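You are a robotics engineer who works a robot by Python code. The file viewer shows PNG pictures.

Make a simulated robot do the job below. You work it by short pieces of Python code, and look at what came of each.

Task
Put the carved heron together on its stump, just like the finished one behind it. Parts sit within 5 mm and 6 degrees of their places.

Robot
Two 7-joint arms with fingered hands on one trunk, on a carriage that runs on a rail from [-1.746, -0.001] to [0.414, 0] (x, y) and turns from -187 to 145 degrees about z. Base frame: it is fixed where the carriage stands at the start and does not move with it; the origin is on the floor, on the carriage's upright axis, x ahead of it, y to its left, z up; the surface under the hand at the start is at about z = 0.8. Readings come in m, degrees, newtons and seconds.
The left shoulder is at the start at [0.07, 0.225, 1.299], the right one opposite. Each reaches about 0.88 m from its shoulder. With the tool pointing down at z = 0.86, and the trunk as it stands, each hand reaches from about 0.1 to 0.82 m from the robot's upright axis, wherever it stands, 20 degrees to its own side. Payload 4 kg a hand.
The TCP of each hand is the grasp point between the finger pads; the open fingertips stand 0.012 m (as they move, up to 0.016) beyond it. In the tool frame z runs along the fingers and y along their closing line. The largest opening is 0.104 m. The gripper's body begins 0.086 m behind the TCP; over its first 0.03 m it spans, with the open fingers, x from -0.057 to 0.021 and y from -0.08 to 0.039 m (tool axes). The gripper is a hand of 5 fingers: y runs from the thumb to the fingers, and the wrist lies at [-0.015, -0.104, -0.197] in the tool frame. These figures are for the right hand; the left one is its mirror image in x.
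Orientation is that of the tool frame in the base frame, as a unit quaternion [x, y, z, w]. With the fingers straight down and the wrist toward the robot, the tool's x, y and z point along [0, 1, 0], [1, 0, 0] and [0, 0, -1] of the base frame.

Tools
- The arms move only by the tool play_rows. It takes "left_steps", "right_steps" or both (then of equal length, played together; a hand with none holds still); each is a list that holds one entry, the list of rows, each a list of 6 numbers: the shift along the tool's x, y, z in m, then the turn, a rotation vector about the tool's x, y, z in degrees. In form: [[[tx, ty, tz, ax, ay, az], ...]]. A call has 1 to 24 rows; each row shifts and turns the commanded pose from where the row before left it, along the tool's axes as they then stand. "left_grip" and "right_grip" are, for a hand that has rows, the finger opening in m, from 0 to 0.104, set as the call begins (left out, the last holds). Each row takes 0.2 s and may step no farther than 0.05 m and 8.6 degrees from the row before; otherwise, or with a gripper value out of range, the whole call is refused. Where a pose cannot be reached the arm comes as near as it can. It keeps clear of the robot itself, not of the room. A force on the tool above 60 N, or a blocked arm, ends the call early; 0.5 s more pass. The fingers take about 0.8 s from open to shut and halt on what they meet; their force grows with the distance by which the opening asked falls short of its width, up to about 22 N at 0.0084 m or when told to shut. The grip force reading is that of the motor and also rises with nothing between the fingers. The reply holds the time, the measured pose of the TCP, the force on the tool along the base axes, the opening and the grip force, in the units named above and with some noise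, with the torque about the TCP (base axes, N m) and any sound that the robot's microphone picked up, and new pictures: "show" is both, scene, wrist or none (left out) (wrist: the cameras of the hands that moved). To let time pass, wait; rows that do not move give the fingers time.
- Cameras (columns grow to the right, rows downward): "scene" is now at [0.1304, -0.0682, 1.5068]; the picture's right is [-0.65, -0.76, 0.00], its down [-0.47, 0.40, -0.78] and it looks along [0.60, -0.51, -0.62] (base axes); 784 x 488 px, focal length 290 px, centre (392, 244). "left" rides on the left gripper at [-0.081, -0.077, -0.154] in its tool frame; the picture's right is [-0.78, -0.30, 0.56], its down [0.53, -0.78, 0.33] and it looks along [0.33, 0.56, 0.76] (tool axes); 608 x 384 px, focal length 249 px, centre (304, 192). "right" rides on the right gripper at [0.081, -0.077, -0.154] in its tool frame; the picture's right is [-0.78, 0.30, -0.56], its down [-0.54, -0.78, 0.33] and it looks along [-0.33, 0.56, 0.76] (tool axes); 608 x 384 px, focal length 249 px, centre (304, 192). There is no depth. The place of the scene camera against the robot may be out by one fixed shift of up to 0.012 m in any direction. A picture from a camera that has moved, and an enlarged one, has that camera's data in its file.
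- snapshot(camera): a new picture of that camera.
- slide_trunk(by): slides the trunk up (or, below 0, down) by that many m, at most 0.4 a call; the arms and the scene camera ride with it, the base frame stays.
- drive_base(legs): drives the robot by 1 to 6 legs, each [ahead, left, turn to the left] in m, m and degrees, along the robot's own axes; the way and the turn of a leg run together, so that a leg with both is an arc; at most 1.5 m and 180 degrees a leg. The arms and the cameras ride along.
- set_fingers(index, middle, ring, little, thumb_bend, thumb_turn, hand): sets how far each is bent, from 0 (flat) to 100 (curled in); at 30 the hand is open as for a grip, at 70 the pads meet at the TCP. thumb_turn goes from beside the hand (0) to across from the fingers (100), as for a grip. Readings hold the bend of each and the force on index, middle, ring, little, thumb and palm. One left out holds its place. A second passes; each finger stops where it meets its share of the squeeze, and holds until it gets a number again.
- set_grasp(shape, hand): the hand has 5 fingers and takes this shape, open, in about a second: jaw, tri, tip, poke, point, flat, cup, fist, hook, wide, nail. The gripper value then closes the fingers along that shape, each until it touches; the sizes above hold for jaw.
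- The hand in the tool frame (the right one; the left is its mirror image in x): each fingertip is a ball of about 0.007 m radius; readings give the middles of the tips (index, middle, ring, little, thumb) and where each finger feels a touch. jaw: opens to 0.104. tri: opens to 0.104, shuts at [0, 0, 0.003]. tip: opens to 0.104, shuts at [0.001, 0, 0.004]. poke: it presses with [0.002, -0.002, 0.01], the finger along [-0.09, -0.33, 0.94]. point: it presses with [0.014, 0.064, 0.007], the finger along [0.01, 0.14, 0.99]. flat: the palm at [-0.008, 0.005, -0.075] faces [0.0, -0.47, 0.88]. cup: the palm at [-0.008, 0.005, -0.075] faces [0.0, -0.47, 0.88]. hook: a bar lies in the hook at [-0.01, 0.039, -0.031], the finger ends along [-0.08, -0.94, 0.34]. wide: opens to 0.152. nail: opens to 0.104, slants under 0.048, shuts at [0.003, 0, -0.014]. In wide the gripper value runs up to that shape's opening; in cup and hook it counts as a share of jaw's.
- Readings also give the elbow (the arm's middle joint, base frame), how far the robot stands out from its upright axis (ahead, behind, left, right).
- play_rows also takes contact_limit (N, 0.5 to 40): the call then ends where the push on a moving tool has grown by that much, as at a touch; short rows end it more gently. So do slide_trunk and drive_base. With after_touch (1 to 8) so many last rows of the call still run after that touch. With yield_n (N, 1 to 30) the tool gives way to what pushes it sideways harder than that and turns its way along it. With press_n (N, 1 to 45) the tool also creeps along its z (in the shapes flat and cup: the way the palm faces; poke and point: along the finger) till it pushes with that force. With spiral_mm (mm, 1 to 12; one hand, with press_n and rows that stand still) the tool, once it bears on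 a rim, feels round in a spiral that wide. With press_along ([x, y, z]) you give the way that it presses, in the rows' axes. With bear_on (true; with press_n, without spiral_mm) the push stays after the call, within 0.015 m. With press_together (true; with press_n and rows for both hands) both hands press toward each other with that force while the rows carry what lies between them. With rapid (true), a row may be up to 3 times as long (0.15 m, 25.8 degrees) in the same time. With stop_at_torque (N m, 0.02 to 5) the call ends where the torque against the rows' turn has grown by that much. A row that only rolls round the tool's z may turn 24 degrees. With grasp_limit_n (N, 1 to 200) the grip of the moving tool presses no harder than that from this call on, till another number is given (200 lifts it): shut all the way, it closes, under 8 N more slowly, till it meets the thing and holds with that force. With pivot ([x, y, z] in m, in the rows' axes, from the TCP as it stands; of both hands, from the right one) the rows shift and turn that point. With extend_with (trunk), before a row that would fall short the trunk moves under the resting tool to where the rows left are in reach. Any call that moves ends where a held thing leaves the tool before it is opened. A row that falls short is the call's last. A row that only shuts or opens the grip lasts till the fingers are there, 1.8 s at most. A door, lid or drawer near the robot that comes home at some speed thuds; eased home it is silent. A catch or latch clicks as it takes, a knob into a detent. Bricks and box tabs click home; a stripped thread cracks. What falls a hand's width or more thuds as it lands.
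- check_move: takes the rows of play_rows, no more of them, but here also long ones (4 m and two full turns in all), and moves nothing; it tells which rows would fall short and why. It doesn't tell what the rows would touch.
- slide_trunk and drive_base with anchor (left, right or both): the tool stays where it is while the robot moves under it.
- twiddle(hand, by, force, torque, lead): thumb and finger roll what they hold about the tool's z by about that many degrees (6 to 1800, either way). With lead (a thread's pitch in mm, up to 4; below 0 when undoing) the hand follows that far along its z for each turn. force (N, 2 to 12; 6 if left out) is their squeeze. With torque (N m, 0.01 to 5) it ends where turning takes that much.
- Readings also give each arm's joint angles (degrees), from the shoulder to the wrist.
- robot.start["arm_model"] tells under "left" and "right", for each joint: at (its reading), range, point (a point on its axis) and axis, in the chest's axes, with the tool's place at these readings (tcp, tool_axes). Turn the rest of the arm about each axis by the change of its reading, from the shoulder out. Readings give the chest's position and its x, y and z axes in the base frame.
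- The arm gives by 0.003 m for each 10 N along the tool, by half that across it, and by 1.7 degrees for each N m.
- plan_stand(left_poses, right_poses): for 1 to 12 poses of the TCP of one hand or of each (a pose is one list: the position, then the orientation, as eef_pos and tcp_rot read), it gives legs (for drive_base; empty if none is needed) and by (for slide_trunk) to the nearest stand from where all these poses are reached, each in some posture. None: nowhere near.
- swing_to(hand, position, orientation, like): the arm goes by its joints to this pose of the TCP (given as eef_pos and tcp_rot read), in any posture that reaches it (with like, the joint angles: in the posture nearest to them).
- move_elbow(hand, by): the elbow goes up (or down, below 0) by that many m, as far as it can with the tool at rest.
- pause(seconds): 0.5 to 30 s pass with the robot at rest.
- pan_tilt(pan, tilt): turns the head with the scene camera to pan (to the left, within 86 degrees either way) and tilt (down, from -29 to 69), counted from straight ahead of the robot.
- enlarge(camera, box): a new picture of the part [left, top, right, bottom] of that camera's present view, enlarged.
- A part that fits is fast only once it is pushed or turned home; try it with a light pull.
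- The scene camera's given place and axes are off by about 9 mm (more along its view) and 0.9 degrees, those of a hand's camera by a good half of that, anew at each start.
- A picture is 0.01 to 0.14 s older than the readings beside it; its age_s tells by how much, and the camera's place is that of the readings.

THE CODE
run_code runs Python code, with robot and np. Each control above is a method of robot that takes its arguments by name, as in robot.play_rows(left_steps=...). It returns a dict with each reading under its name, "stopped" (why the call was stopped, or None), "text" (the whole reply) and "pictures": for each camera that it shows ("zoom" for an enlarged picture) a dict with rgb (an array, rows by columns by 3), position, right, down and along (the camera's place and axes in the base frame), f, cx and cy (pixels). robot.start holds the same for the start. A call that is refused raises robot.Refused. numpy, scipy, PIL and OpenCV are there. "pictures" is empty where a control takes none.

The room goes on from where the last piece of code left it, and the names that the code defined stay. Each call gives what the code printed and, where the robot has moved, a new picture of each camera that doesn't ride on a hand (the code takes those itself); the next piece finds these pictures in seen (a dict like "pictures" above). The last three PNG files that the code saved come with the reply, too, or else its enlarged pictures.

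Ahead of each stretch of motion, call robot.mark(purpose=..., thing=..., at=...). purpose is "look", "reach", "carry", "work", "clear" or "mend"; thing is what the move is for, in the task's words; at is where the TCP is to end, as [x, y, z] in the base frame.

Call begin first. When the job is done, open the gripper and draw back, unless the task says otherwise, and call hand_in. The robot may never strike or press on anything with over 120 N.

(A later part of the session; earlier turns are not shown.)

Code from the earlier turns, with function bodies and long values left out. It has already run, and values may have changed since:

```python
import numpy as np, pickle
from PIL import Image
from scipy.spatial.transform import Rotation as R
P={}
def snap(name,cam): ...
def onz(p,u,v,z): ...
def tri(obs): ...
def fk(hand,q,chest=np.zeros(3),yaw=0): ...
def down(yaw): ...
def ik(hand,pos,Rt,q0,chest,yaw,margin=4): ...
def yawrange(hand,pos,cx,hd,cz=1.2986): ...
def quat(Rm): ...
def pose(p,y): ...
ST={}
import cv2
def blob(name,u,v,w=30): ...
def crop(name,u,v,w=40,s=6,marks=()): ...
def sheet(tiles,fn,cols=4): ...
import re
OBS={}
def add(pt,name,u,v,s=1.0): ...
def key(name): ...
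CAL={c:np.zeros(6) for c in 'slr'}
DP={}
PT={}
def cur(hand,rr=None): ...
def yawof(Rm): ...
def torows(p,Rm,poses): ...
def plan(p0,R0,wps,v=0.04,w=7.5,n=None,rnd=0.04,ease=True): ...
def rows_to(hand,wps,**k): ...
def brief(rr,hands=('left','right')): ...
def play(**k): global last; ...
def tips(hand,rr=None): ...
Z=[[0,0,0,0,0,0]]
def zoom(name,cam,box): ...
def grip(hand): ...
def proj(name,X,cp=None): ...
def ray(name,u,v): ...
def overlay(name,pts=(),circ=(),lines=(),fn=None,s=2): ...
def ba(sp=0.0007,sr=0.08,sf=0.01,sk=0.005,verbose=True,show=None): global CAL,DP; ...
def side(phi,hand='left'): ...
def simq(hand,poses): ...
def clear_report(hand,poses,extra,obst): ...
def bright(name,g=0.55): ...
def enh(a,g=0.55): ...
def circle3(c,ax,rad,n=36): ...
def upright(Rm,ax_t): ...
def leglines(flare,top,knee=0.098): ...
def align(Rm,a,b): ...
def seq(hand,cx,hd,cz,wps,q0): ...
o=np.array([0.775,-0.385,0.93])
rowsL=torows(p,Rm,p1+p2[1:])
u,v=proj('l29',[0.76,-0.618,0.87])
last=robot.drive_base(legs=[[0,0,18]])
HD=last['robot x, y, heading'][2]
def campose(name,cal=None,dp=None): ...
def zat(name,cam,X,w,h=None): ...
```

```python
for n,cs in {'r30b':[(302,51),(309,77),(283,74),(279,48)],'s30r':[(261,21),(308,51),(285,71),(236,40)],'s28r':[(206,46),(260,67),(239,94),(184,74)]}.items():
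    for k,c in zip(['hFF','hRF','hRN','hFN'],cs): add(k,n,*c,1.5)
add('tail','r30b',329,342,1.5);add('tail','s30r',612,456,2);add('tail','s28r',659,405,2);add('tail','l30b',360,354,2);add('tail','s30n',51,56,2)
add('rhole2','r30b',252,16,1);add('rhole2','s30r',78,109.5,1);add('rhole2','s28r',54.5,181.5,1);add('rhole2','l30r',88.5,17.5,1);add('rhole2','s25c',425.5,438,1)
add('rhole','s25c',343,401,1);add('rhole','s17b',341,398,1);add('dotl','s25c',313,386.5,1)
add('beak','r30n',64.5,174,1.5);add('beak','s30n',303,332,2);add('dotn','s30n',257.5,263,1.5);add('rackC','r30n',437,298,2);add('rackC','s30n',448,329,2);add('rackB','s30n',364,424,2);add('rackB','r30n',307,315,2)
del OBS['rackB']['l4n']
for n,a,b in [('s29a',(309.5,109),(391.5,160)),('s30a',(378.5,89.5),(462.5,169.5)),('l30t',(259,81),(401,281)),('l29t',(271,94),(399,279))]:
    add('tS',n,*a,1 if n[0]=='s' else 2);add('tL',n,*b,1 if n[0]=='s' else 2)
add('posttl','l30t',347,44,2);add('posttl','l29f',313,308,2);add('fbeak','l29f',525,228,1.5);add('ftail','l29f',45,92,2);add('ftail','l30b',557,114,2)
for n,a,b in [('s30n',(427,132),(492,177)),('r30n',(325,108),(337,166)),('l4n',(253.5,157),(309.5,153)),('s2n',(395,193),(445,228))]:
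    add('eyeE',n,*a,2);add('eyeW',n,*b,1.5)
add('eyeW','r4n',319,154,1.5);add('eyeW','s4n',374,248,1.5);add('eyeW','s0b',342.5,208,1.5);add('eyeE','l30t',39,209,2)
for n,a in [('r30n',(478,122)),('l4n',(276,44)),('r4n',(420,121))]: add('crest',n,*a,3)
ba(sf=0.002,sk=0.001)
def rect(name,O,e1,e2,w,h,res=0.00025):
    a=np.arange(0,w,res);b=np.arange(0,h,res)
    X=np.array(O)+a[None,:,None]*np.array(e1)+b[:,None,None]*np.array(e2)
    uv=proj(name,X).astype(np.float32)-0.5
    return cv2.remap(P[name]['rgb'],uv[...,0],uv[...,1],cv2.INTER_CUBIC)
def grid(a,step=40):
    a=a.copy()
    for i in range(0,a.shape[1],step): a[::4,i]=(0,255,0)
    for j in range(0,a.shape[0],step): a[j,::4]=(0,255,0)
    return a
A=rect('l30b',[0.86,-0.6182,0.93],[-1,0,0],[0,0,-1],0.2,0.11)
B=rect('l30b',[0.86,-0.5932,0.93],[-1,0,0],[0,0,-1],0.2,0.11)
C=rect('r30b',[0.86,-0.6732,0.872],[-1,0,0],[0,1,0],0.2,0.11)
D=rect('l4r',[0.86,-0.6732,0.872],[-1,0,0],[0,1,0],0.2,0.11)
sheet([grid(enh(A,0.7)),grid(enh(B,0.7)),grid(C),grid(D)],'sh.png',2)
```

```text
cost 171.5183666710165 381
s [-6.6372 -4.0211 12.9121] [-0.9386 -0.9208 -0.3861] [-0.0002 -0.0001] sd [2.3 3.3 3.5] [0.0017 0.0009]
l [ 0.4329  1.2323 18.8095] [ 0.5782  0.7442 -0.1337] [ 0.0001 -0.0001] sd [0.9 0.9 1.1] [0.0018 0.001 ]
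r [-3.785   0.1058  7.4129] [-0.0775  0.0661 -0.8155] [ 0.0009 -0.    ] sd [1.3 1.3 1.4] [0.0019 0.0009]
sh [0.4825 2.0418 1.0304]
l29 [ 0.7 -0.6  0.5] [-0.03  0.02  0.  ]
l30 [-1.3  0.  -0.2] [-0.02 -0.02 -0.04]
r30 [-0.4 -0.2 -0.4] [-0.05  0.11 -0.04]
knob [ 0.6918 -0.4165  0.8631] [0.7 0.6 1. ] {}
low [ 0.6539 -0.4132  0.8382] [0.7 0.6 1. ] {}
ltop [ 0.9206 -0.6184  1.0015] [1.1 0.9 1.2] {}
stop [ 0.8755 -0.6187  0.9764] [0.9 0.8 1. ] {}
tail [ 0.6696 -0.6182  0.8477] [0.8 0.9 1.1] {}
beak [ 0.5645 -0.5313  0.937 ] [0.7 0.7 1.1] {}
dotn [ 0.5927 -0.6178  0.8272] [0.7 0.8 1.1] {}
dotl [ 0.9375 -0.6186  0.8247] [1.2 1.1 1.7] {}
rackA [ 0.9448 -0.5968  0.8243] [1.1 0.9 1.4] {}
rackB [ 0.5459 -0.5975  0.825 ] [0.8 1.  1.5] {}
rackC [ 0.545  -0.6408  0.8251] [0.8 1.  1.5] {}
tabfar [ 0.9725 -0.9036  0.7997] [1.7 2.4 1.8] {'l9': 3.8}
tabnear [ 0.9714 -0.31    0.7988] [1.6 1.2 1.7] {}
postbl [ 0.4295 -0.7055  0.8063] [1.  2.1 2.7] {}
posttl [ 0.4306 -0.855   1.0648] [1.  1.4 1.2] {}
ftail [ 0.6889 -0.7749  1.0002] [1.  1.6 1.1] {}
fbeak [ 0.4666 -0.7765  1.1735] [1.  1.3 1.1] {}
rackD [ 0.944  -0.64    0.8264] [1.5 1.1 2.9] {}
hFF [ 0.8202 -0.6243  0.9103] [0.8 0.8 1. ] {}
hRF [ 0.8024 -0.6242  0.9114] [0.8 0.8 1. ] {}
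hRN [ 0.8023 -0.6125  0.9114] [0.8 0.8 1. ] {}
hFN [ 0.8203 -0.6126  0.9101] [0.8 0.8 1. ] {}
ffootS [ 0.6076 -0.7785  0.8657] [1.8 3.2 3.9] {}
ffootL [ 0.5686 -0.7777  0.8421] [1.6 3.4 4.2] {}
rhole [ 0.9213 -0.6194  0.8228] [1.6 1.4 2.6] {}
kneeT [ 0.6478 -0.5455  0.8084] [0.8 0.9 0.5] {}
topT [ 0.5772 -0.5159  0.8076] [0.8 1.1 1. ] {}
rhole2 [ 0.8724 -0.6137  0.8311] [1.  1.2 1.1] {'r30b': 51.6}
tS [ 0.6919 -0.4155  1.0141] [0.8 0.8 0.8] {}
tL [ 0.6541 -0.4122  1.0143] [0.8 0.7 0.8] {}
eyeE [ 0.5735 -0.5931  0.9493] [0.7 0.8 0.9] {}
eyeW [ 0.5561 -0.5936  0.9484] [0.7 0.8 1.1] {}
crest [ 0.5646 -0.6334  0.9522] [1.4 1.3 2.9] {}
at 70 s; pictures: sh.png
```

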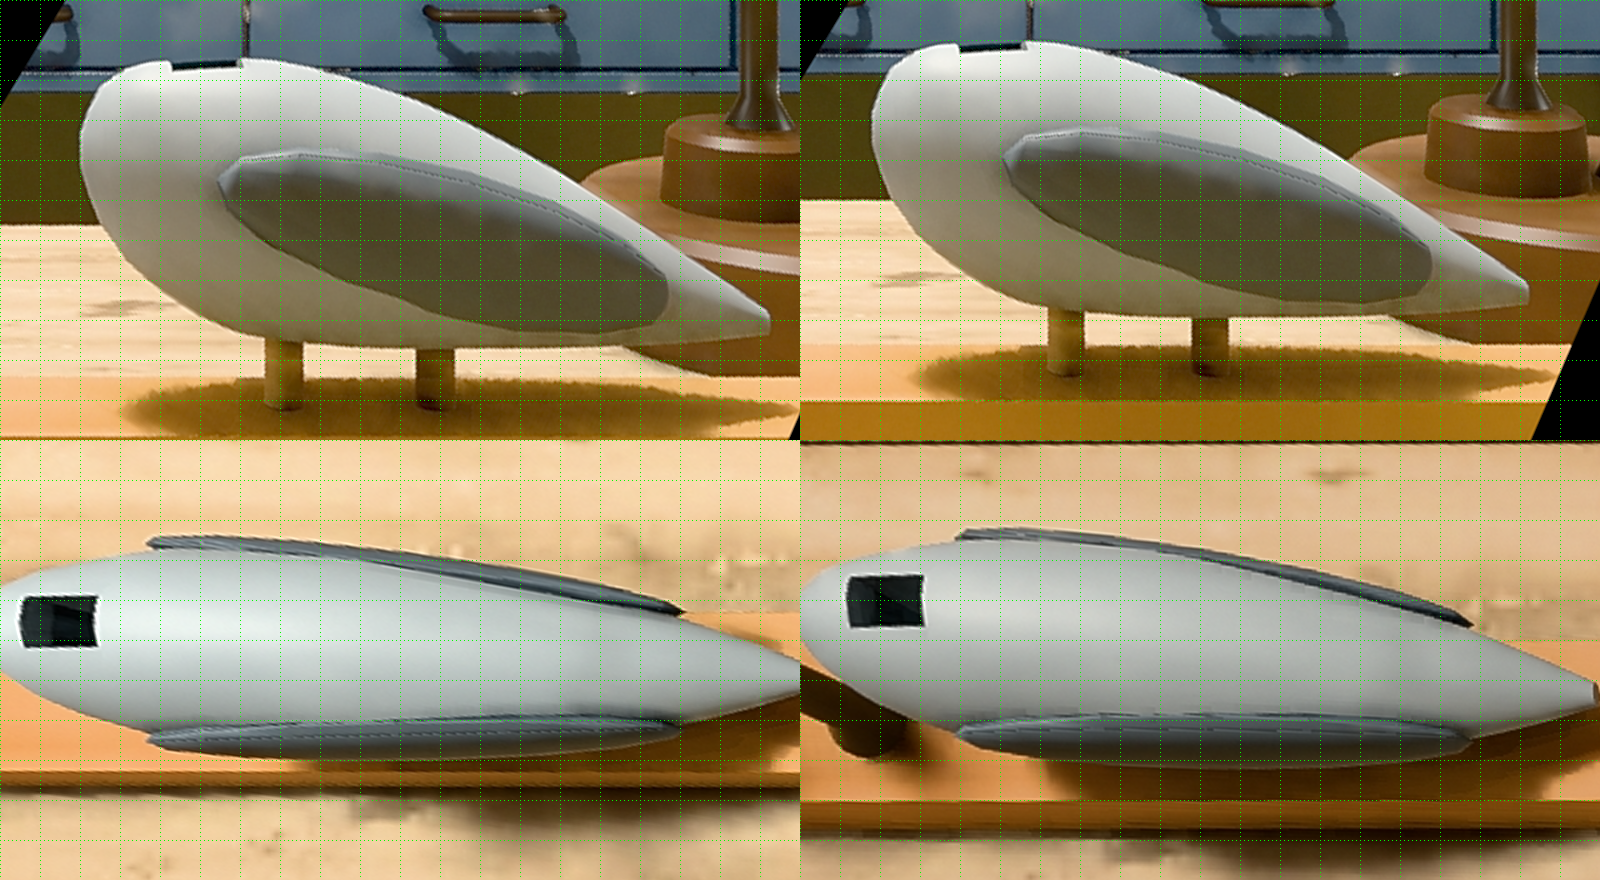

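```python
del OBS['rhole2']['r30b'];add('rhole','r30b',252,16,1);del OBS['tabfar']['l9']
ba(sf=0.002,sk=0.001)
A=rect('l30b',[0.86,-0.6182,0.93],[-1,0,0],[0,0,-1],0.2,0.11)
Image.fromarray(cv2.resize(grid(enh(A,0.7)),None,fx=2,fy=2)).save('sh.png')
```

```text
cost 53.8358114929983 379
s [-6.6814 -3.751  12.4113] [-0.8266 -0.8885 -0.3727] [-0.0002 -0.    ] sd [2.3 3.3 3.5] [0.0017 0.0009]
l [-0.209   0.718  17.3393] [ 0.5979  0.6895 -0.1571] [-0.0003 -0.0002] sd [0.9 0.9 1.1] [0.0018 0.001 ]
r [-1.7982  1.023   7.1962] [ 0.048  -0.033  -0.7648] [-0.0001 -0.0003] sd [1.3 1.2 1.3] [0.0019 0.001 ]
sh [0.3249 2.2474 0.9223]
l29 [ 0.9 -0.9  0.5] [-0.02  0.01  0.  ]
r30 [-0.5 -0.4 -0.3] [-0.03  0.08  0.02]
knob [ 0.6918 -0.4168  0.8646] [0.7 0.6 1. ] {}
low [ 0.6539 -0.4134  0.8397] [0.7 0.6 1. ] {}
ltop [ 0.92   -0.6182  1.0036] [1.1 0.9 1.2] {}
stop [ 0.8749 -0.6186  0.9785] [0.9 0.8 1.1] {}
tail [ 0.6698 -0.6187  0.8489] [0.7 0.9 1. ] {}
beak [ 0.5645 -0.5317  0.938 ] [0.7 0.7 1. ] {}
dotn [ 0.5928 -0.6182  0.8287] [0.7 0.8 1.1] {}
dotl [ 0.9369 -0.6186  0.8273] [1.2 1.1 1.6] {}
rackA [ 0.9442 -0.5967  0.8269] [1.  0.9 1.4] {}
rackB [ 0.546  -0.5977  0.8264] [0.8 0.9 1.5] {}
rackC [ 0.5452 -0.6411  0.8265] [0.7 1.  1.4] {}
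tabfar [ 0.9735 -0.9051  0.8004] [1.8 2.4 1.8] {}
tabnear [ 0.972  -0.3103  0.7995] [1.6 1.2 1.7] {}
postbl [ 0.4296 -0.7059  0.8075] [1.  2.1 2.7] {}
posttl [ 0.4307 -0.857   1.0651] [1.  1.4 1.2] {}
ftail [ 0.6897 -0.7772  1.0001] [1.  1.6 1.1] {}
fbeak [ 0.4665 -0.7781  1.1741] [1.  1.3 1.1] {}
rackD [ 0.9433 -0.6398  0.8293] [1.5 1.1 2.9] {}
hFF [ 0.8198 -0.6241  0.9126] [0.8 0.8 1. ] {}
hRF [ 0.802  -0.6241  0.9137] [0.8 0.8 1. ] {}
hRN [ 0.8019 -0.6124  0.9137] [0.8 0.8 1. ] {}
hFN [ 0.8198 -0.6125  0.9124] [0.8 0.8 1. ] {}
ffootS [ 0.6076 -0.7788  0.8673] [1.8 3.2 3.8] {}
ffootL [ 0.5687 -0.7781  0.8436] [1.6 3.4 4.2] {}
rhole [ 0.9204 -0.6192  0.826 ] [1.3 1.1 1.8] {}
kneeT [ 0.6476 -0.5461  0.8085] [0.8 0.9 0.5] {}
topT [ 0.5772 -0.5166  0.8077] [0.8 1.1 1. ] {}
rhole2 [ 0.8746 -0.6179  0.828 ] [1.  1.3 1. ] {}
tS [ 0.6921 -0.4161  1.0144] [0.8 0.8 0.8] {}
tL [ 0.6542 -0.4127  1.0146] [0.8 0.7 0.8] {}
eyeE [ 0.5737 -0.594   0.9493] [0.7 0.8 0.9] {}
eyeW [ 0.5561 -0.5941  0.9493] [0.7 0.8 1.1] {}
crest [ 0.5647 -0.6339  0.9532] [1.4 1.3 2.8] {}
at 70 s; pictures: sh.png
```

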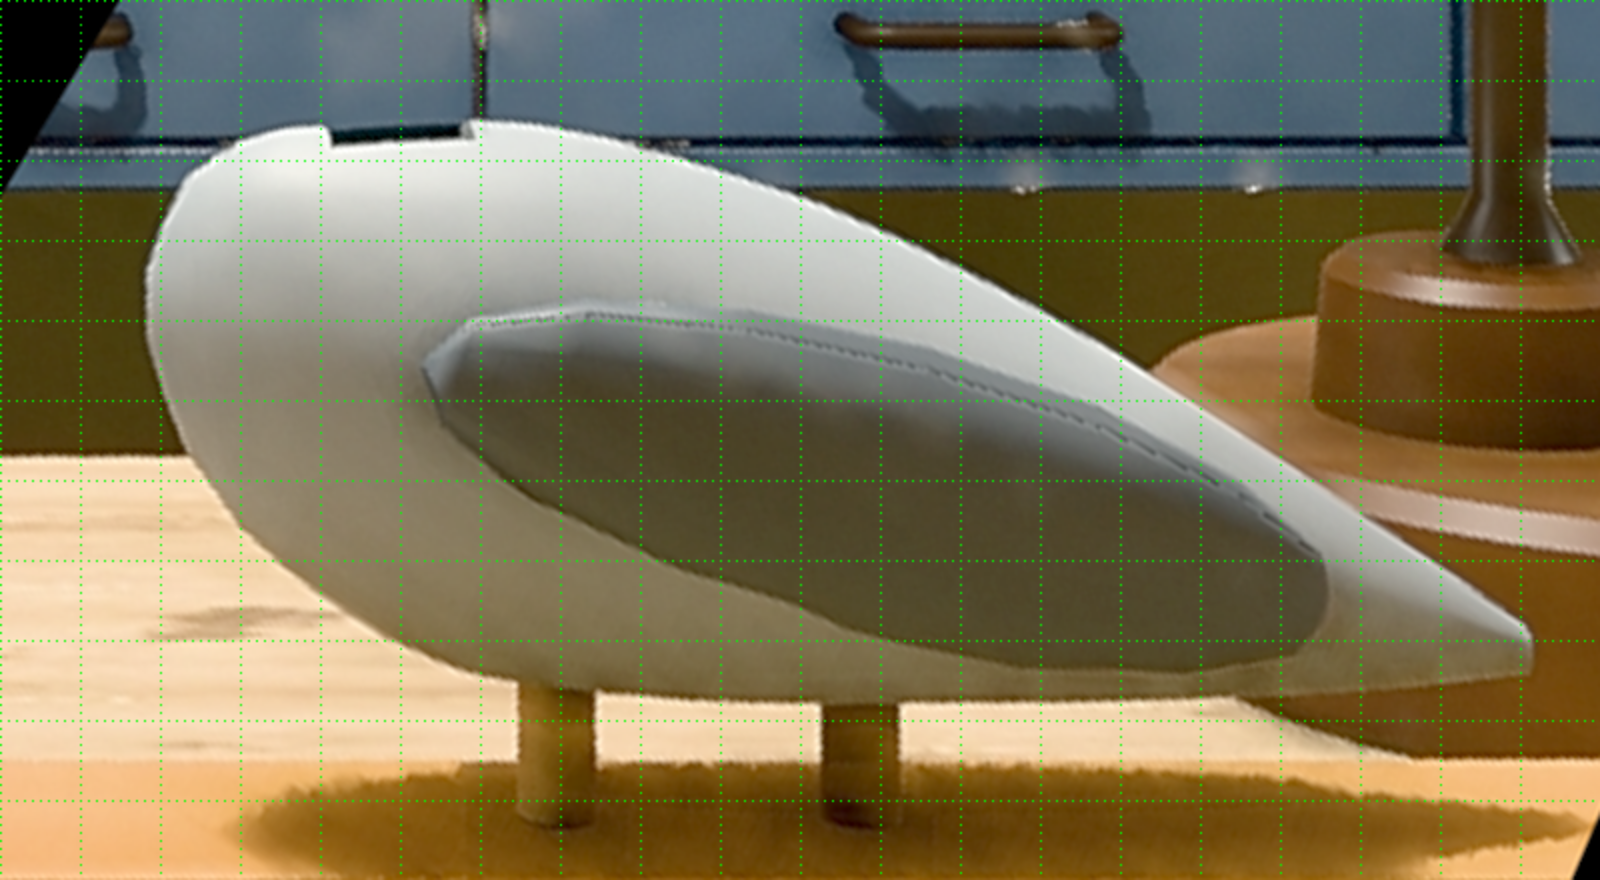

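```python
GB=np.array([0.775,-0.6183,0.880]);Rb=down(-90)
rows=rows_to('right',[((0.58,-0.59,1.17),down(-62)),((0.765,-0.61,1.03),down(-88)),(GB+[0,0,0.07],Rb)],v=0.04)
c=robot.check_move(right_steps=[rows+[[0,0,0.035,0,0,0]]*2])['text'];print(len(rows),c[:400])
if c.startswith('every'):
    last=robot.set_grasp(shape='tri',hand='right')
    play(right=rows,right_grip=0.082);brief(last,['right']);grip('right');ST['31']=last
    snap('r31','right');zat('r31b','right',[0.79,-0.618,0.89],200,130)
    zat('l31b','left',[0.77,-0.618,0.92],170,130)
    T=tips('right')
    a=overlay('r31b',pts=[PT[k] for k in['hFF','hRF','hRN','hFN','rhole2']],circ=[(T[i],0.007) for i in(0,1,4)],s=1)
    b=overlay('l31b',pts=[PT[k] for k in['hFN','hRN','tail']],circ=[(T[i],0.007) for i in(0,1,4)],s=1)
    sheet([a,b,P['r31']['rgb'],P['l31']['rgb']],'sh.png',2)
```

```text
15 every row is in reach
right fingertips at the last pose, as now bent (base frame): [[0.783, -0.676, 0.878], [0.766, -0.677, 0.877], [0.749, -0.677, 0.881], [0.734, -0.675, 0.9], [0.777, -0.559, 0.879]]
t 74.5 stopped None
right [ 0.7773 -0.6182  0.9508] yaw -90.0 z-axis [-0.002 -0.    -1.   ] F [1.0, 0.2, -0.6] T [0.05, -0.03, 0.02] gap 0.0823 0.1 
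   ff [0.0, 0.0, 0.0, 0.0, 0.0, 0.0] q [47.6, 12.8, -46.4, 60.6, 3.4, -83.8, 79.1] elbow [0.4498, -0.429, 1.1535]
 tips [[0.0091, 0.048, 0.0038], [-0.009, 0.0478, 0.0048], [-0.0249, -0.0073, -0.0547], [-0.0361, -0.0088, -0.0619], [-0.0004, -0.0486, 0.0026]] 
 touch None 
 bend [38.0, 38.0, 95.0, 96.0, 39.0, 98.0]
at 75 s; pictures: scene, l31.png, l31b.png, sh.png
```

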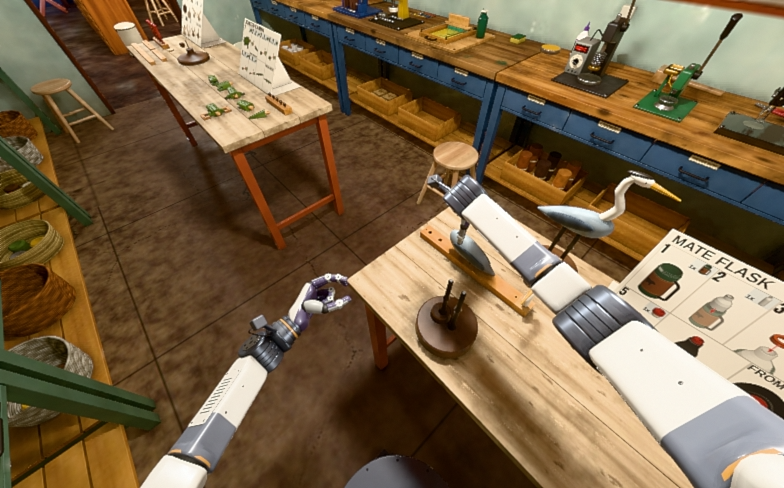

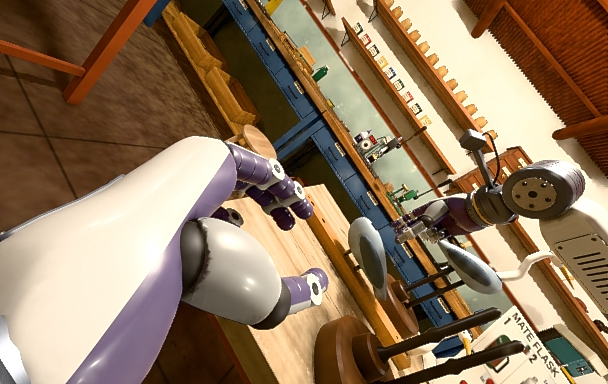

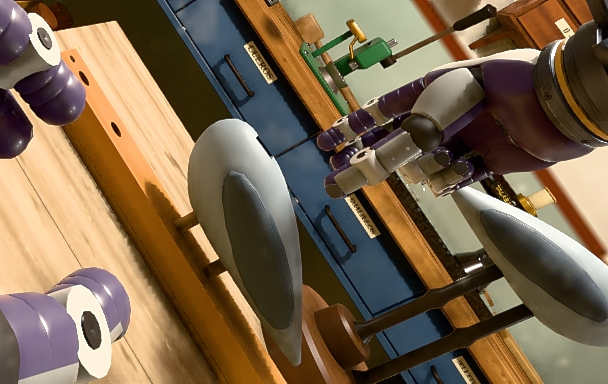

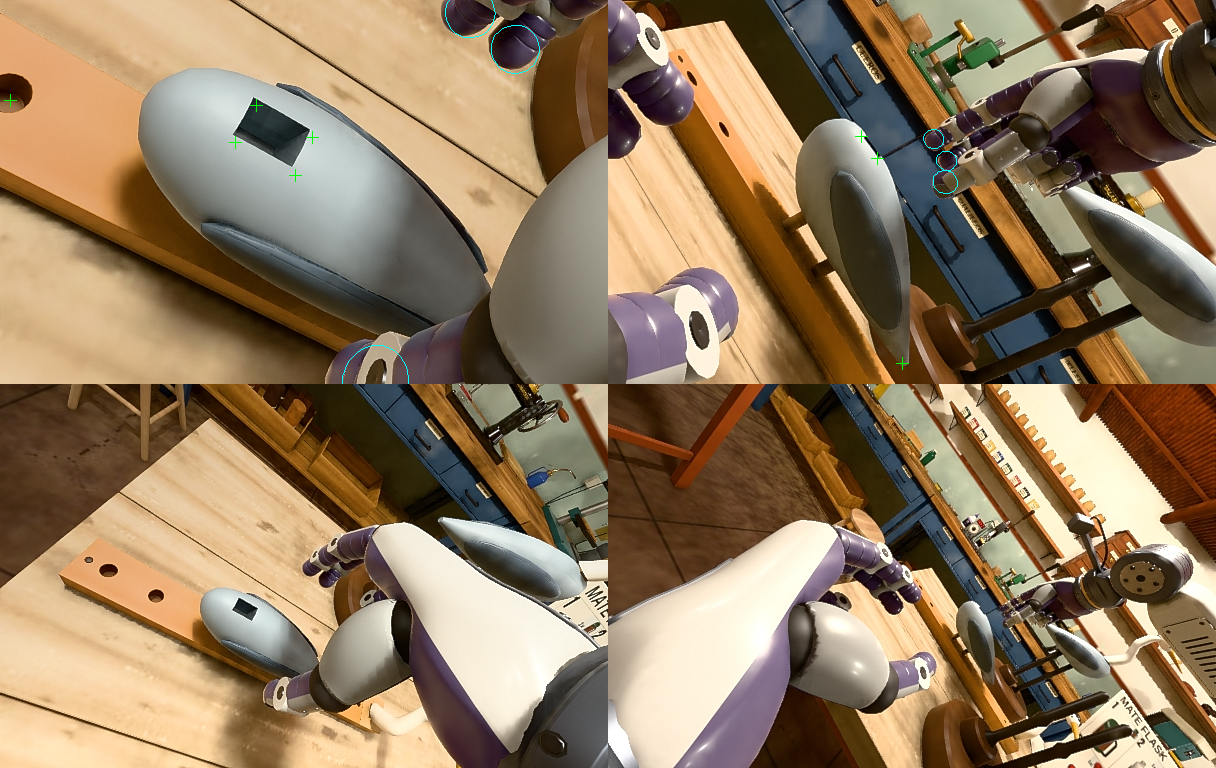

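```python
for k,c in zip(['hFF','hRF','hRN','hFN'],[(254,97.5),(311,128),(294.5,166.5),(232.5,133)]): add(k,'r31b',*c,1)
add('rhole2','r31',*blob('r31',156,212,14)[:2],0.4);add('rhole','r31',*blob('r31',108,186,14)[:2],0.4);add('dotl','r31',89,176,0.5);add('rackA','r31',59.5,191,0.8);add('tabfar','r31',210,33,1);add('ftail','r31',441,136,1.2)
ba(sf=0.002,sk=0.001,show=['hFF','hRN','tS','tL'])
play(right=rows_to('right',[(GB,Rb)],v=0.025));brief(last,['right']);grip('right');ST['32']=last
snap('r32','right');zat('r32b','right',[0.79,-0.618,0.89],250,160)
zat('l32b','left',[0.77,-0.618,0.89],130,100)
sheet([P['r32b']['rgb'],enh(P['l32b']['rgb'],0.7)],'sh.png',2)
```

```text
cost 59.01231388689558 399
s [-6.532  -3.7868 12.0413] [-0.7841 -0.8639 -0.3472] [-0.0004 -0.    ] sd [2.2 3.3 3.5] [0.0017 0.0009]
l [-0.4325  0.0379 17.3239] [ 0.588   0.6965 -0.1335] [-0.0007 -0.0002] sd [0.8 0.8 1. ] [0.0018 0.001 ]
r [-0.9476  2.0418  7.0437] [ 0.0914 -0.0466 -0.6767] [ 0.     -0.0003] sd [1.  0.9 1.1] [0.0018 0.0009]
sh [0.3009 2.4677 0.8943]
l29 [ 0.8 -0.9  0.4] [-0.01  0.   -0.  ]
hFF [ 0.8199 -0.6248  0.9129] [0.7 0.7 0.8] {}
hRN [ 0.8019 -0.6131  0.9142] [0.6 0.6 0.8] {}
tS [ 0.6922 -0.4166  1.0145] [0.7 0.7 0.8] {}
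tL [ 0.6543 -0.4132  1.0147] [0.7 0.7 0.8] {}
t 75.9 stopped None
right [ 0.7745 -0.6187  0.8789] yaw -90.0 z-axis [-0.002 -0.    -1.   ] F [0.1, -0.5, 0.7] T [0.01, -0.01, -0.01] gap 0.0823 0.1 
   ff [0.0, 0.1, 0.0, 0.0, 0.0, 0.1] q [45.8, 8.8, -47.3, 47.6, 0.2, -72.4, 82.1] elbow [0.465, -0.4117, 1.1454]
 tips [[0.0091, 0.048, 0.0038], [-0.009, 0.0478, 0.0048], [-0.0249, -0.0073, -0.0547], [-0.0361, -0.0088, -0.0619], [-0.0004, -0.0486, 0.0026]] 
 touch None 
 bend [38.0, 38.0, 95.0, 96.0, 39.0, 98.0]
at 76 s; pictures: scene, l32.png, l32b.png, sh.png
```

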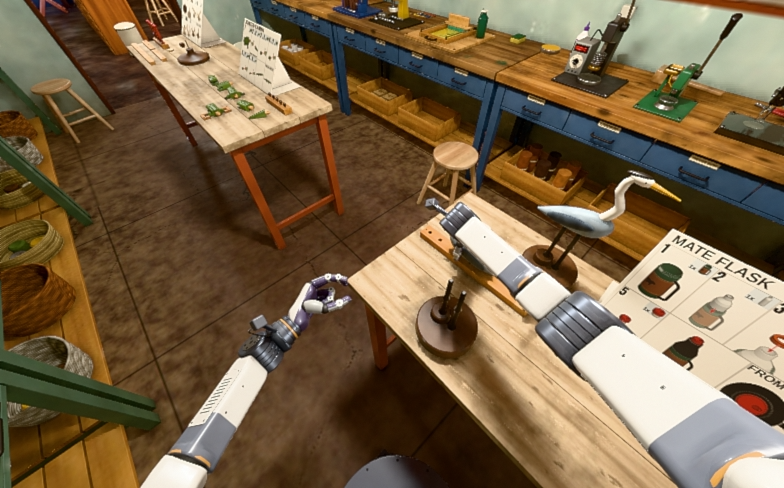

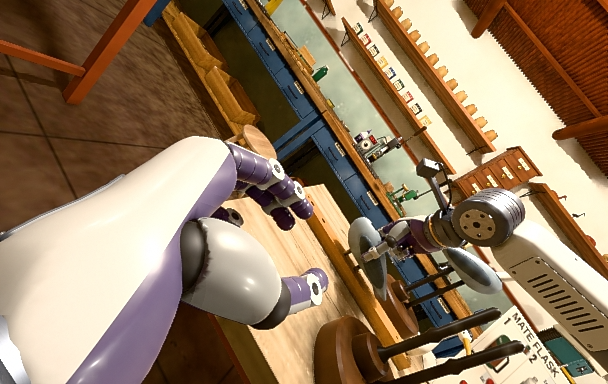

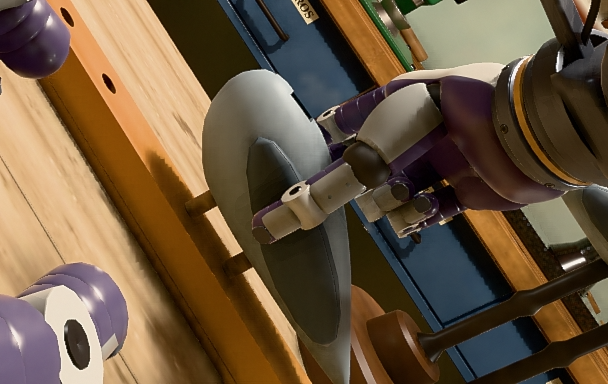

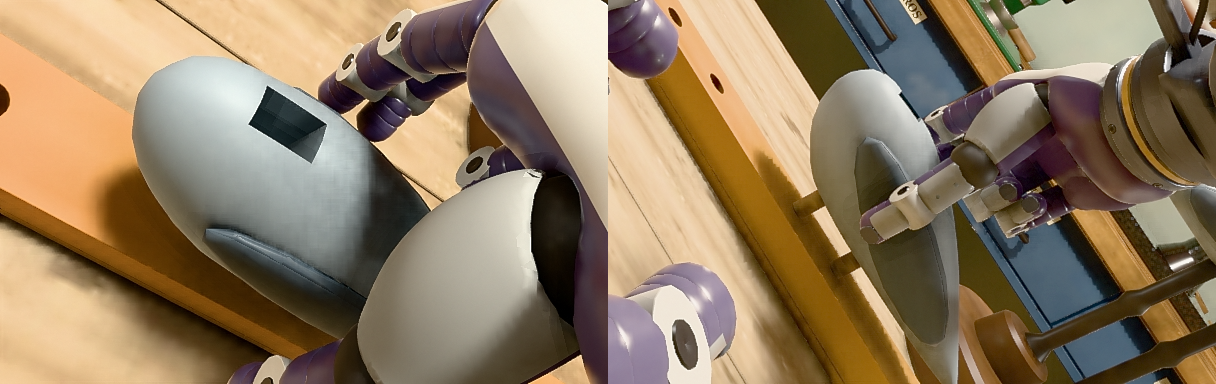

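```python
for k,c in zip(['hFF','hRF','hRN','hFN'],[(267,85.5),(327.5,124),(311,163.5),(248.5,125)]): add(k,'r32b',*c,1)
play(right=Z,right_grip=0.0,grasp_limit_n=7);brief(last,['right']);grip('right');ST['33']=last
snap('r33','right');zoom('r33b','right',[proj('r32',[0.79,-0.618,0.89])[0]-125,proj('r32',[0.79,-0.618,0.89])[1]-80,proj('r32',[0.79,-0.618,0.89])[0]+125,proj('r32',[0.79,-0.618,0.89])[1]+80])
zat('l33b','left',[0.77,-0.618,0.89],130,100)
sheet([P['r33b']['rgb'],enh(P['l33b']['rgb'],0.7)],'sh.png',2)
```

```text
t 77.9 stopped None
right [ 0.7748 -0.6186  0.8788] yaw -90.0 z-axis [-0.002 -0.    -1.   ] F [-1.5, 0.7, 0.1] T [-0.03, -0.01, -0.02] gap 0.0465 7.0 
   ff [2.0, 1.8, 0.0, 0.0, 4.2, 0.1] q [45.8, 8.8, -47.3, 47.7, 0.2, -72.4, 82.2] elbow [0.465, -0.4117, 1.1454]
 tips [[0.0098, 0.0292, 0.0037], [-0.0084, 0.03, 0.0037], [-0.0253, -0.0068, -0.057], [-0.0357, -0.0083, -0.063], [-0.0002, -0.0313, 0.0027]] 
 touch [[0.0078, 0.0237, 0.0032], [-0.008, 0.0247, 0.0031], None, None, [0.0007, -0.0256, 0.0034]] 
 bend [53.0, 52.0, 96.0, 97.0, 52.0, 100.0]
at 78 s; pictures: scene, l33.png, l33b.png, sh.png
```

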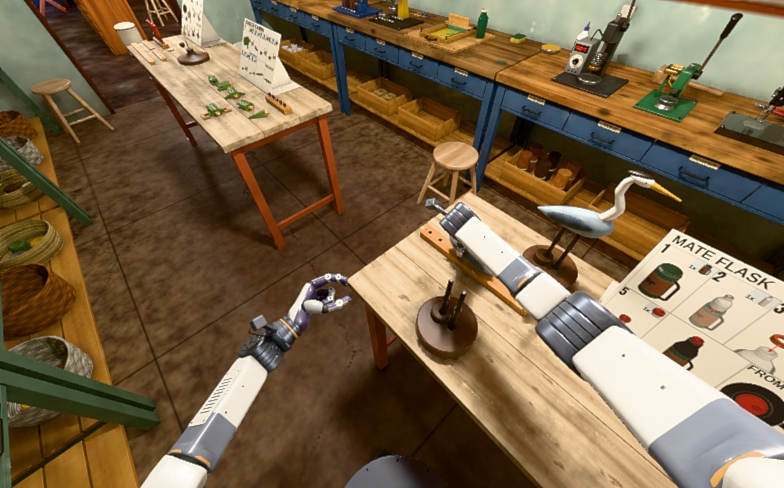

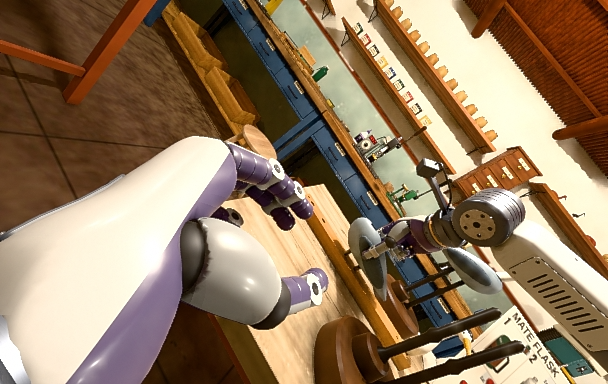

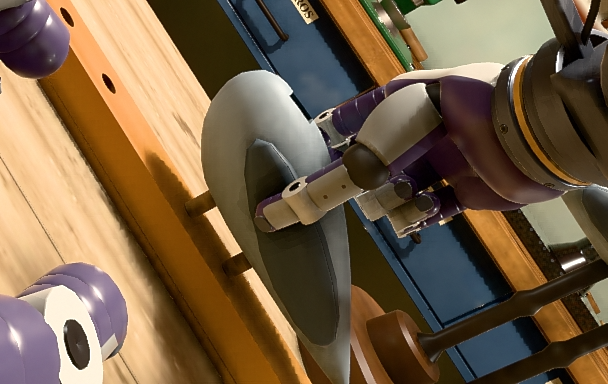

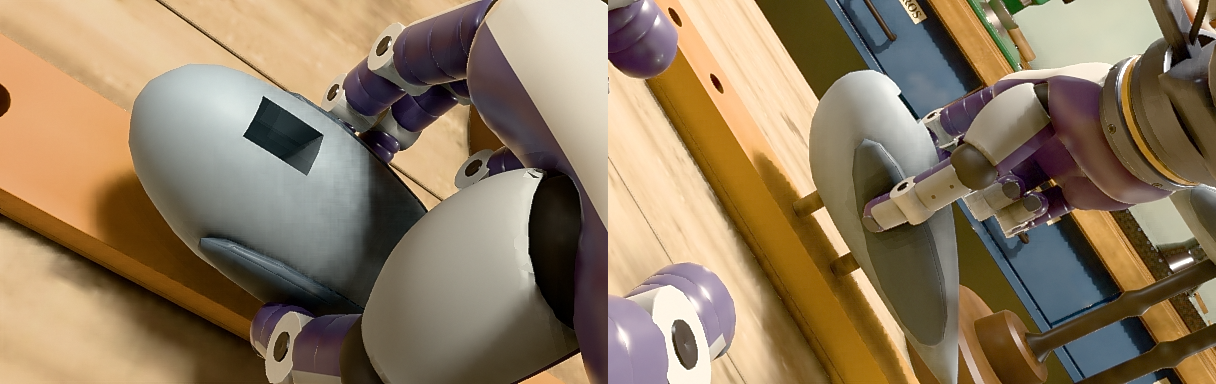

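```python
robot.mark(purpose='carry',thing='body of the heron',at=[0.669,-0.415,1.03])
p,Rm=cur('right')
poses=[(p,Rm)]*2+[(p+[0,0,h],Rm) for h in(0.002,0.007,0.015,0.025,0.036,0.046,0.052)]
play(right=torows(p,Rm,poses),right_grip=0.0,grasp_limit_n=16);brief(last,['right']);grip('right');ST['34']=last
u,v=proj('r32',[0.79,-0.618,0.89]);RB=[u-125,v-80,u+125,v+80]
snap('r34','right');zoom('r34b','right',RB)
zat('l34b','left',[0.77,-0.618,0.91],130,110)
sheet([P['r34b']['rgb'],enh(P['l34b']['rgb'],0.7)],'sh.png',2)
```

```text
t 80.1 stopped None
right [ 0.7745 -0.6185  0.9316] yaw -90.0 z-axis [-0.002 -0.    -1.   ] F [0.8, -0.2, -1.4] T [0.02, -0.04, -0.01] gap 0.0428 16.0 
   ff [8.0, 6.8, 0.0, 0.0, 14.4, 0.0] q [47.1, 12.4, -47.1, 58.2, 3.1, -81.3, 80.0] elbow [0.4523, -0.4286, 1.1504]
 tips [[0.0092, 0.0291, 0.0043], [-0.0089, 0.0291, 0.0029], [-0.0256, -0.0053, -0.065], [-0.0375, -0.0049, -0.0707], [0.0004, -0.0298, 0.0025]] 
 touch [[0.0093, 0.0246, 0.0029], [-0.0088, 0.0255, 0.0024], None, None, [0.0001, -0.0249, 0.0039]] 
 bend [54.0, 53.0, 100.0, 100.0, 55.0, 100.0]
at 80 s; pictures: scene, l34.png, l34b.png, sh.png
```

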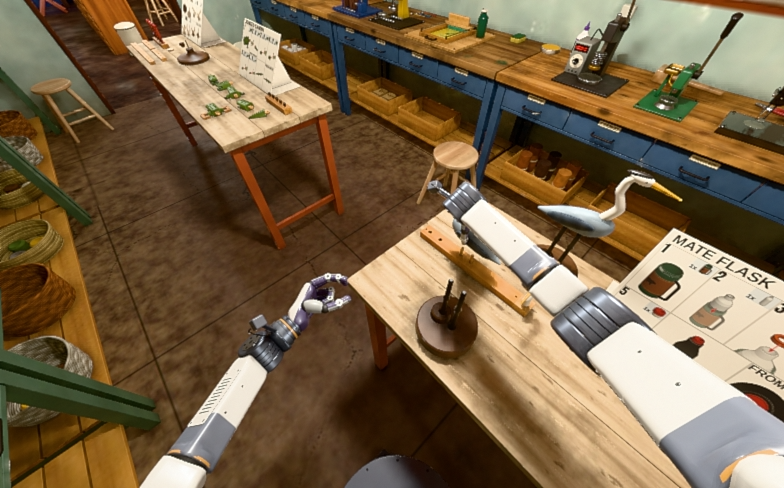

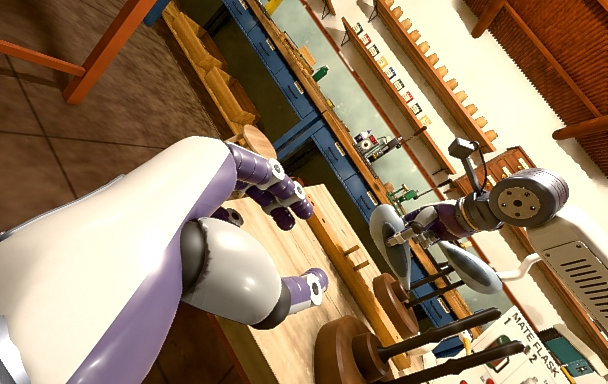

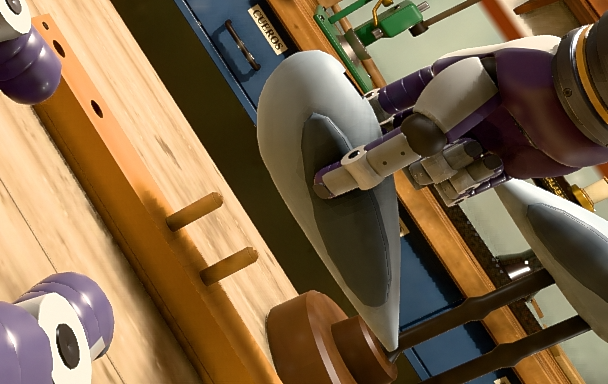

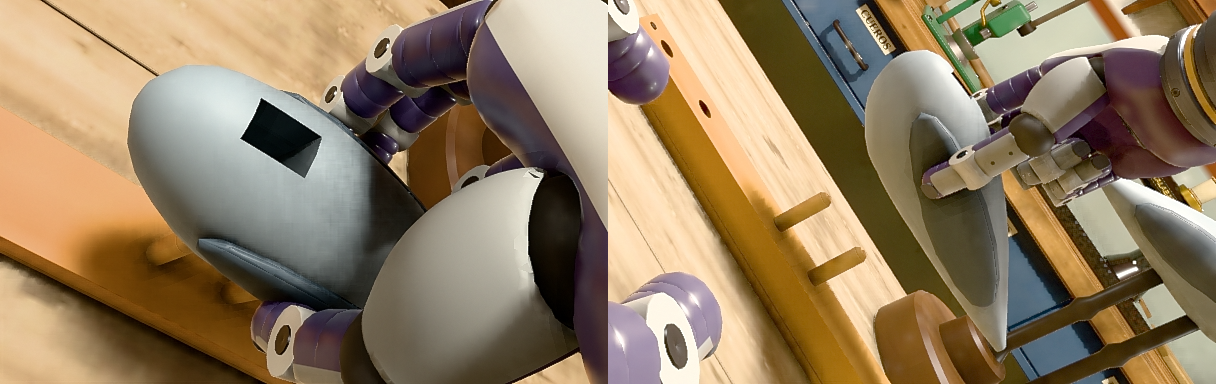

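```python
p,Rm=cur('right')
poses=plan(p,Rm,[((0.772,-0.60,1.03),down(-57)),((0.745,-0.53,1.10),down(10)),((0.675,-0.425,1.10),down(70)),((0.6697,-0.4146,1.067),down(85))],v=0.045,w=8,n=24)
rows=torows(p,Rm,poses);print(np.abs(np.array(rows)).max(0))
c=robot.check_move(right_steps=[rows[:-2]+[[0,0,0.05,0,0,5]]])['text'];print(c[:500])
c=robot.check_move(right_steps=[rows])['text'];print(c[:500])
if c.startswith('every'):
    play(right=rows);brief(last,['right']);grip('right');ST['35']=last
    snap('r35','right');zoom('r35b','right',RB)
    zat('l35b','left',[0.685,-0.415,1.045],170,150)
    zat('s35b','scene',[0.685,-0.415,1.04],150)
```

```text
[0.0165 0.0083 0.0235 0.0079 0.0266 7.8829]
every row is in reach
right fingertips at the last pose, as now bent (base frame): [[0.673, -0.391, 1.032], [0.69, -0.395, 1.033], [0.694, -0.433, 1.101], [0.706, -0.437, 1.107], [0.663, -0.448, 1.033]]
every row is in reach
right fingertips at the last pose, as now bent (base frame): [[0.663, -0.385, 1.063], [0.681, -0.386, 1.064], [0.693, -0.421, 1.132], [0.705, -0.422, 1.138], [0.667, -0.444, 1.064]]
t 85.2 stopped None
right [ 0.6693 -0.4135  1.0654] yaw 85.0 z-axis [ 0.0019 -0.0021 -1.    ] F [-0.2, 0.3, -0.9] T [0.03, 0.03, -0.01] gap 0.0414 15.8 
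   ff [7.5, 7.6, 0.0, 0.1, 14.8, 0.0] q [52.0, 33.3, -51.5, 90.8, 95.5, -97.6, -77.9] elbow [0.3609, -0.5033, 1.1985]
 tips [[0.0092, 0.0291, 0.0043], [-0.0089, 0.029, 0.0042], [-0.0249, -0.0039, -0.0644], [-0.0375, -0.0049, -0.0707], [0.0004, -0.0298, 0.0025]] 
 touch [[0.0084, 0.024, 0.0031], [-0.009, 0.025, 0.0027], None, None, [0.0002, -0.0254, 0.0042]] 
 bend [54.0, 53.0, 100.0, 100.0, 55.0, 100.0]
at 85 s; pictures: scene, l35b.png, s35.png, s35b.png
```

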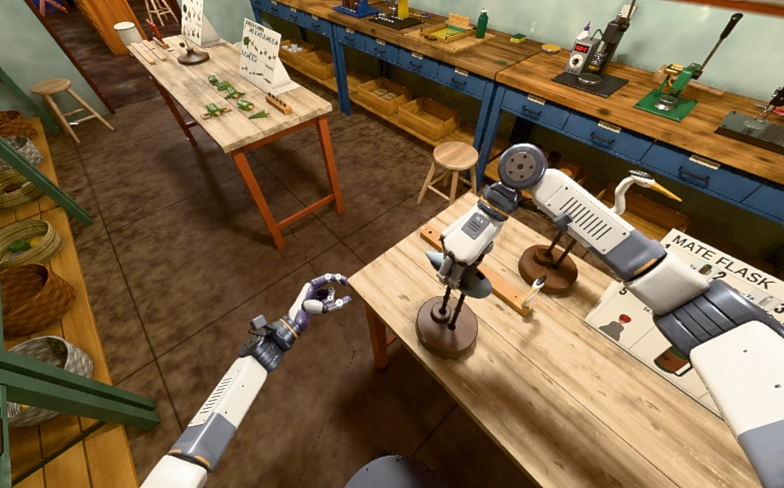

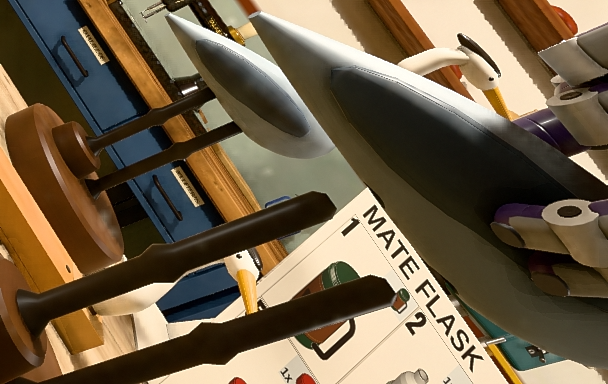

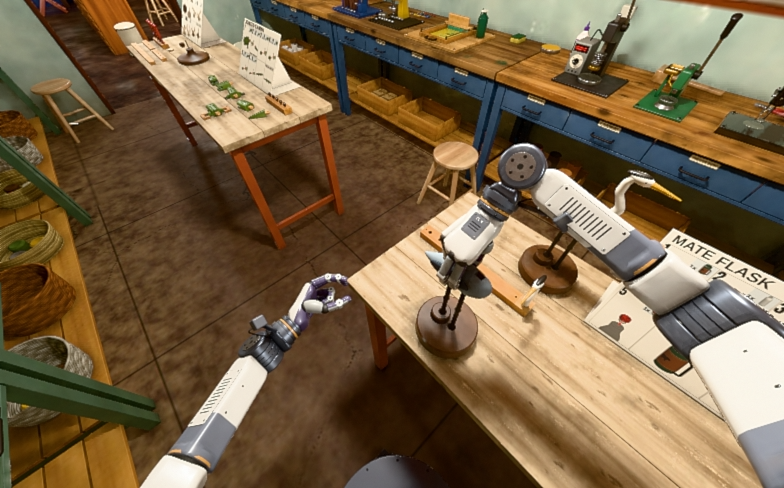

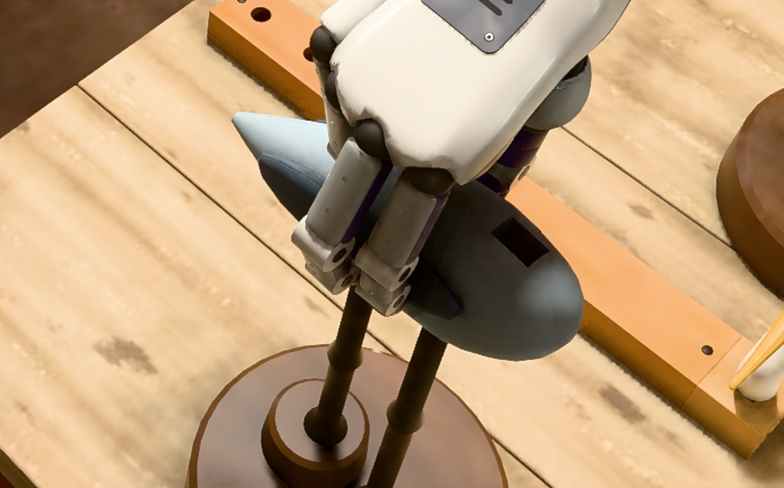

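```python
zoom('l35c','left',[470,280,580,370])
zoom('l35d','left',[455,225,555,295])
zat('s35c','scene',[0.665,-0.415,1.06],90)
sheet([enh(P['s35c']['rgb'],0.5),enh(P['r35b']['rgb'],0.6),enh(P['l35c']['rgb'],0.4),enh(P['l35d']['rgb'],0.6)],'sh.png',2)
# wing tips in the rack pose
for n,c in [('r32b',(204,235)),('r31b',(201,228)),('l5b',(212,289)),('s28r',(182,179)),('s30r',(208,139))]: add('wN',n,*c,2.5)
for n,c in [('r31b',(276,86)),('l5b',(181,89)),('l9b',(417,84)),('l4r',(262,143))]: add('wF',n,*c,2.5)
ba(sf=0.002,sk=0.001,show=['hFF','hRF','hRN','hFN','tail','wN','wF','tS','tL'])
```

```text
cost 66.06189684639365 419
s [-6.6904 -3.7626 12.1309] [-0.7852 -0.8634 -0.3545] [-0.0004 -0.    ] sd [2.2 3.3 3.5] [0.0017 0.0009]
l [-0.5203  0.0953 17.3431] [ 0.581   0.7041 -0.1413] [-0.0006 -0.0002] sd [0.8 0.8 1. ] [0.0018 0.001 ]
r [-0.8691  1.8723  7.3998] [ 0.0885 -0.0674 -0.6856] [-0.0002 -0.0004] sd [0.9 0.8 1.1] [0.0018 0.0009]
sh [0.2702 2.4204 0.9125]
l29 [ 0.9 -0.9  0.4] [-0.01  0.   -0.  ]
r31 [-0.4  0.7 -0.1] [ 0.02  0.   -0.05]
tail [ 0.6699 -0.6193  0.849 ] [0.6 0.7 1. ] {}
hFF [ 0.82   -0.6248  0.9129] [0.6 0.6 0.8] {}
hRF [ 0.8022 -0.6248  0.9142] [0.6 0.6 0.8] {}
hRN [ 0.802 -0.613  0.914] [0.6 0.6 0.8] {}
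hFN [ 0.8201 -0.6131  0.9126] [0.6 0.6 0.8] {}
tS [ 0.6923 -0.4166  1.0144] [0.7 0.7 0.8] {}
tL [ 0.6544 -0.4131  1.0146] [0.7 0.7 0.8] {}
wN [ 0.8111 -0.5947  0.8894] [0.7 0.7 1.2] {}
wF [ 0.8111 -0.6429  0.8895] [0.7 0.9 1.6] {}
at 85 s; pictures: l35d.png, s35c.png, sh.png
```

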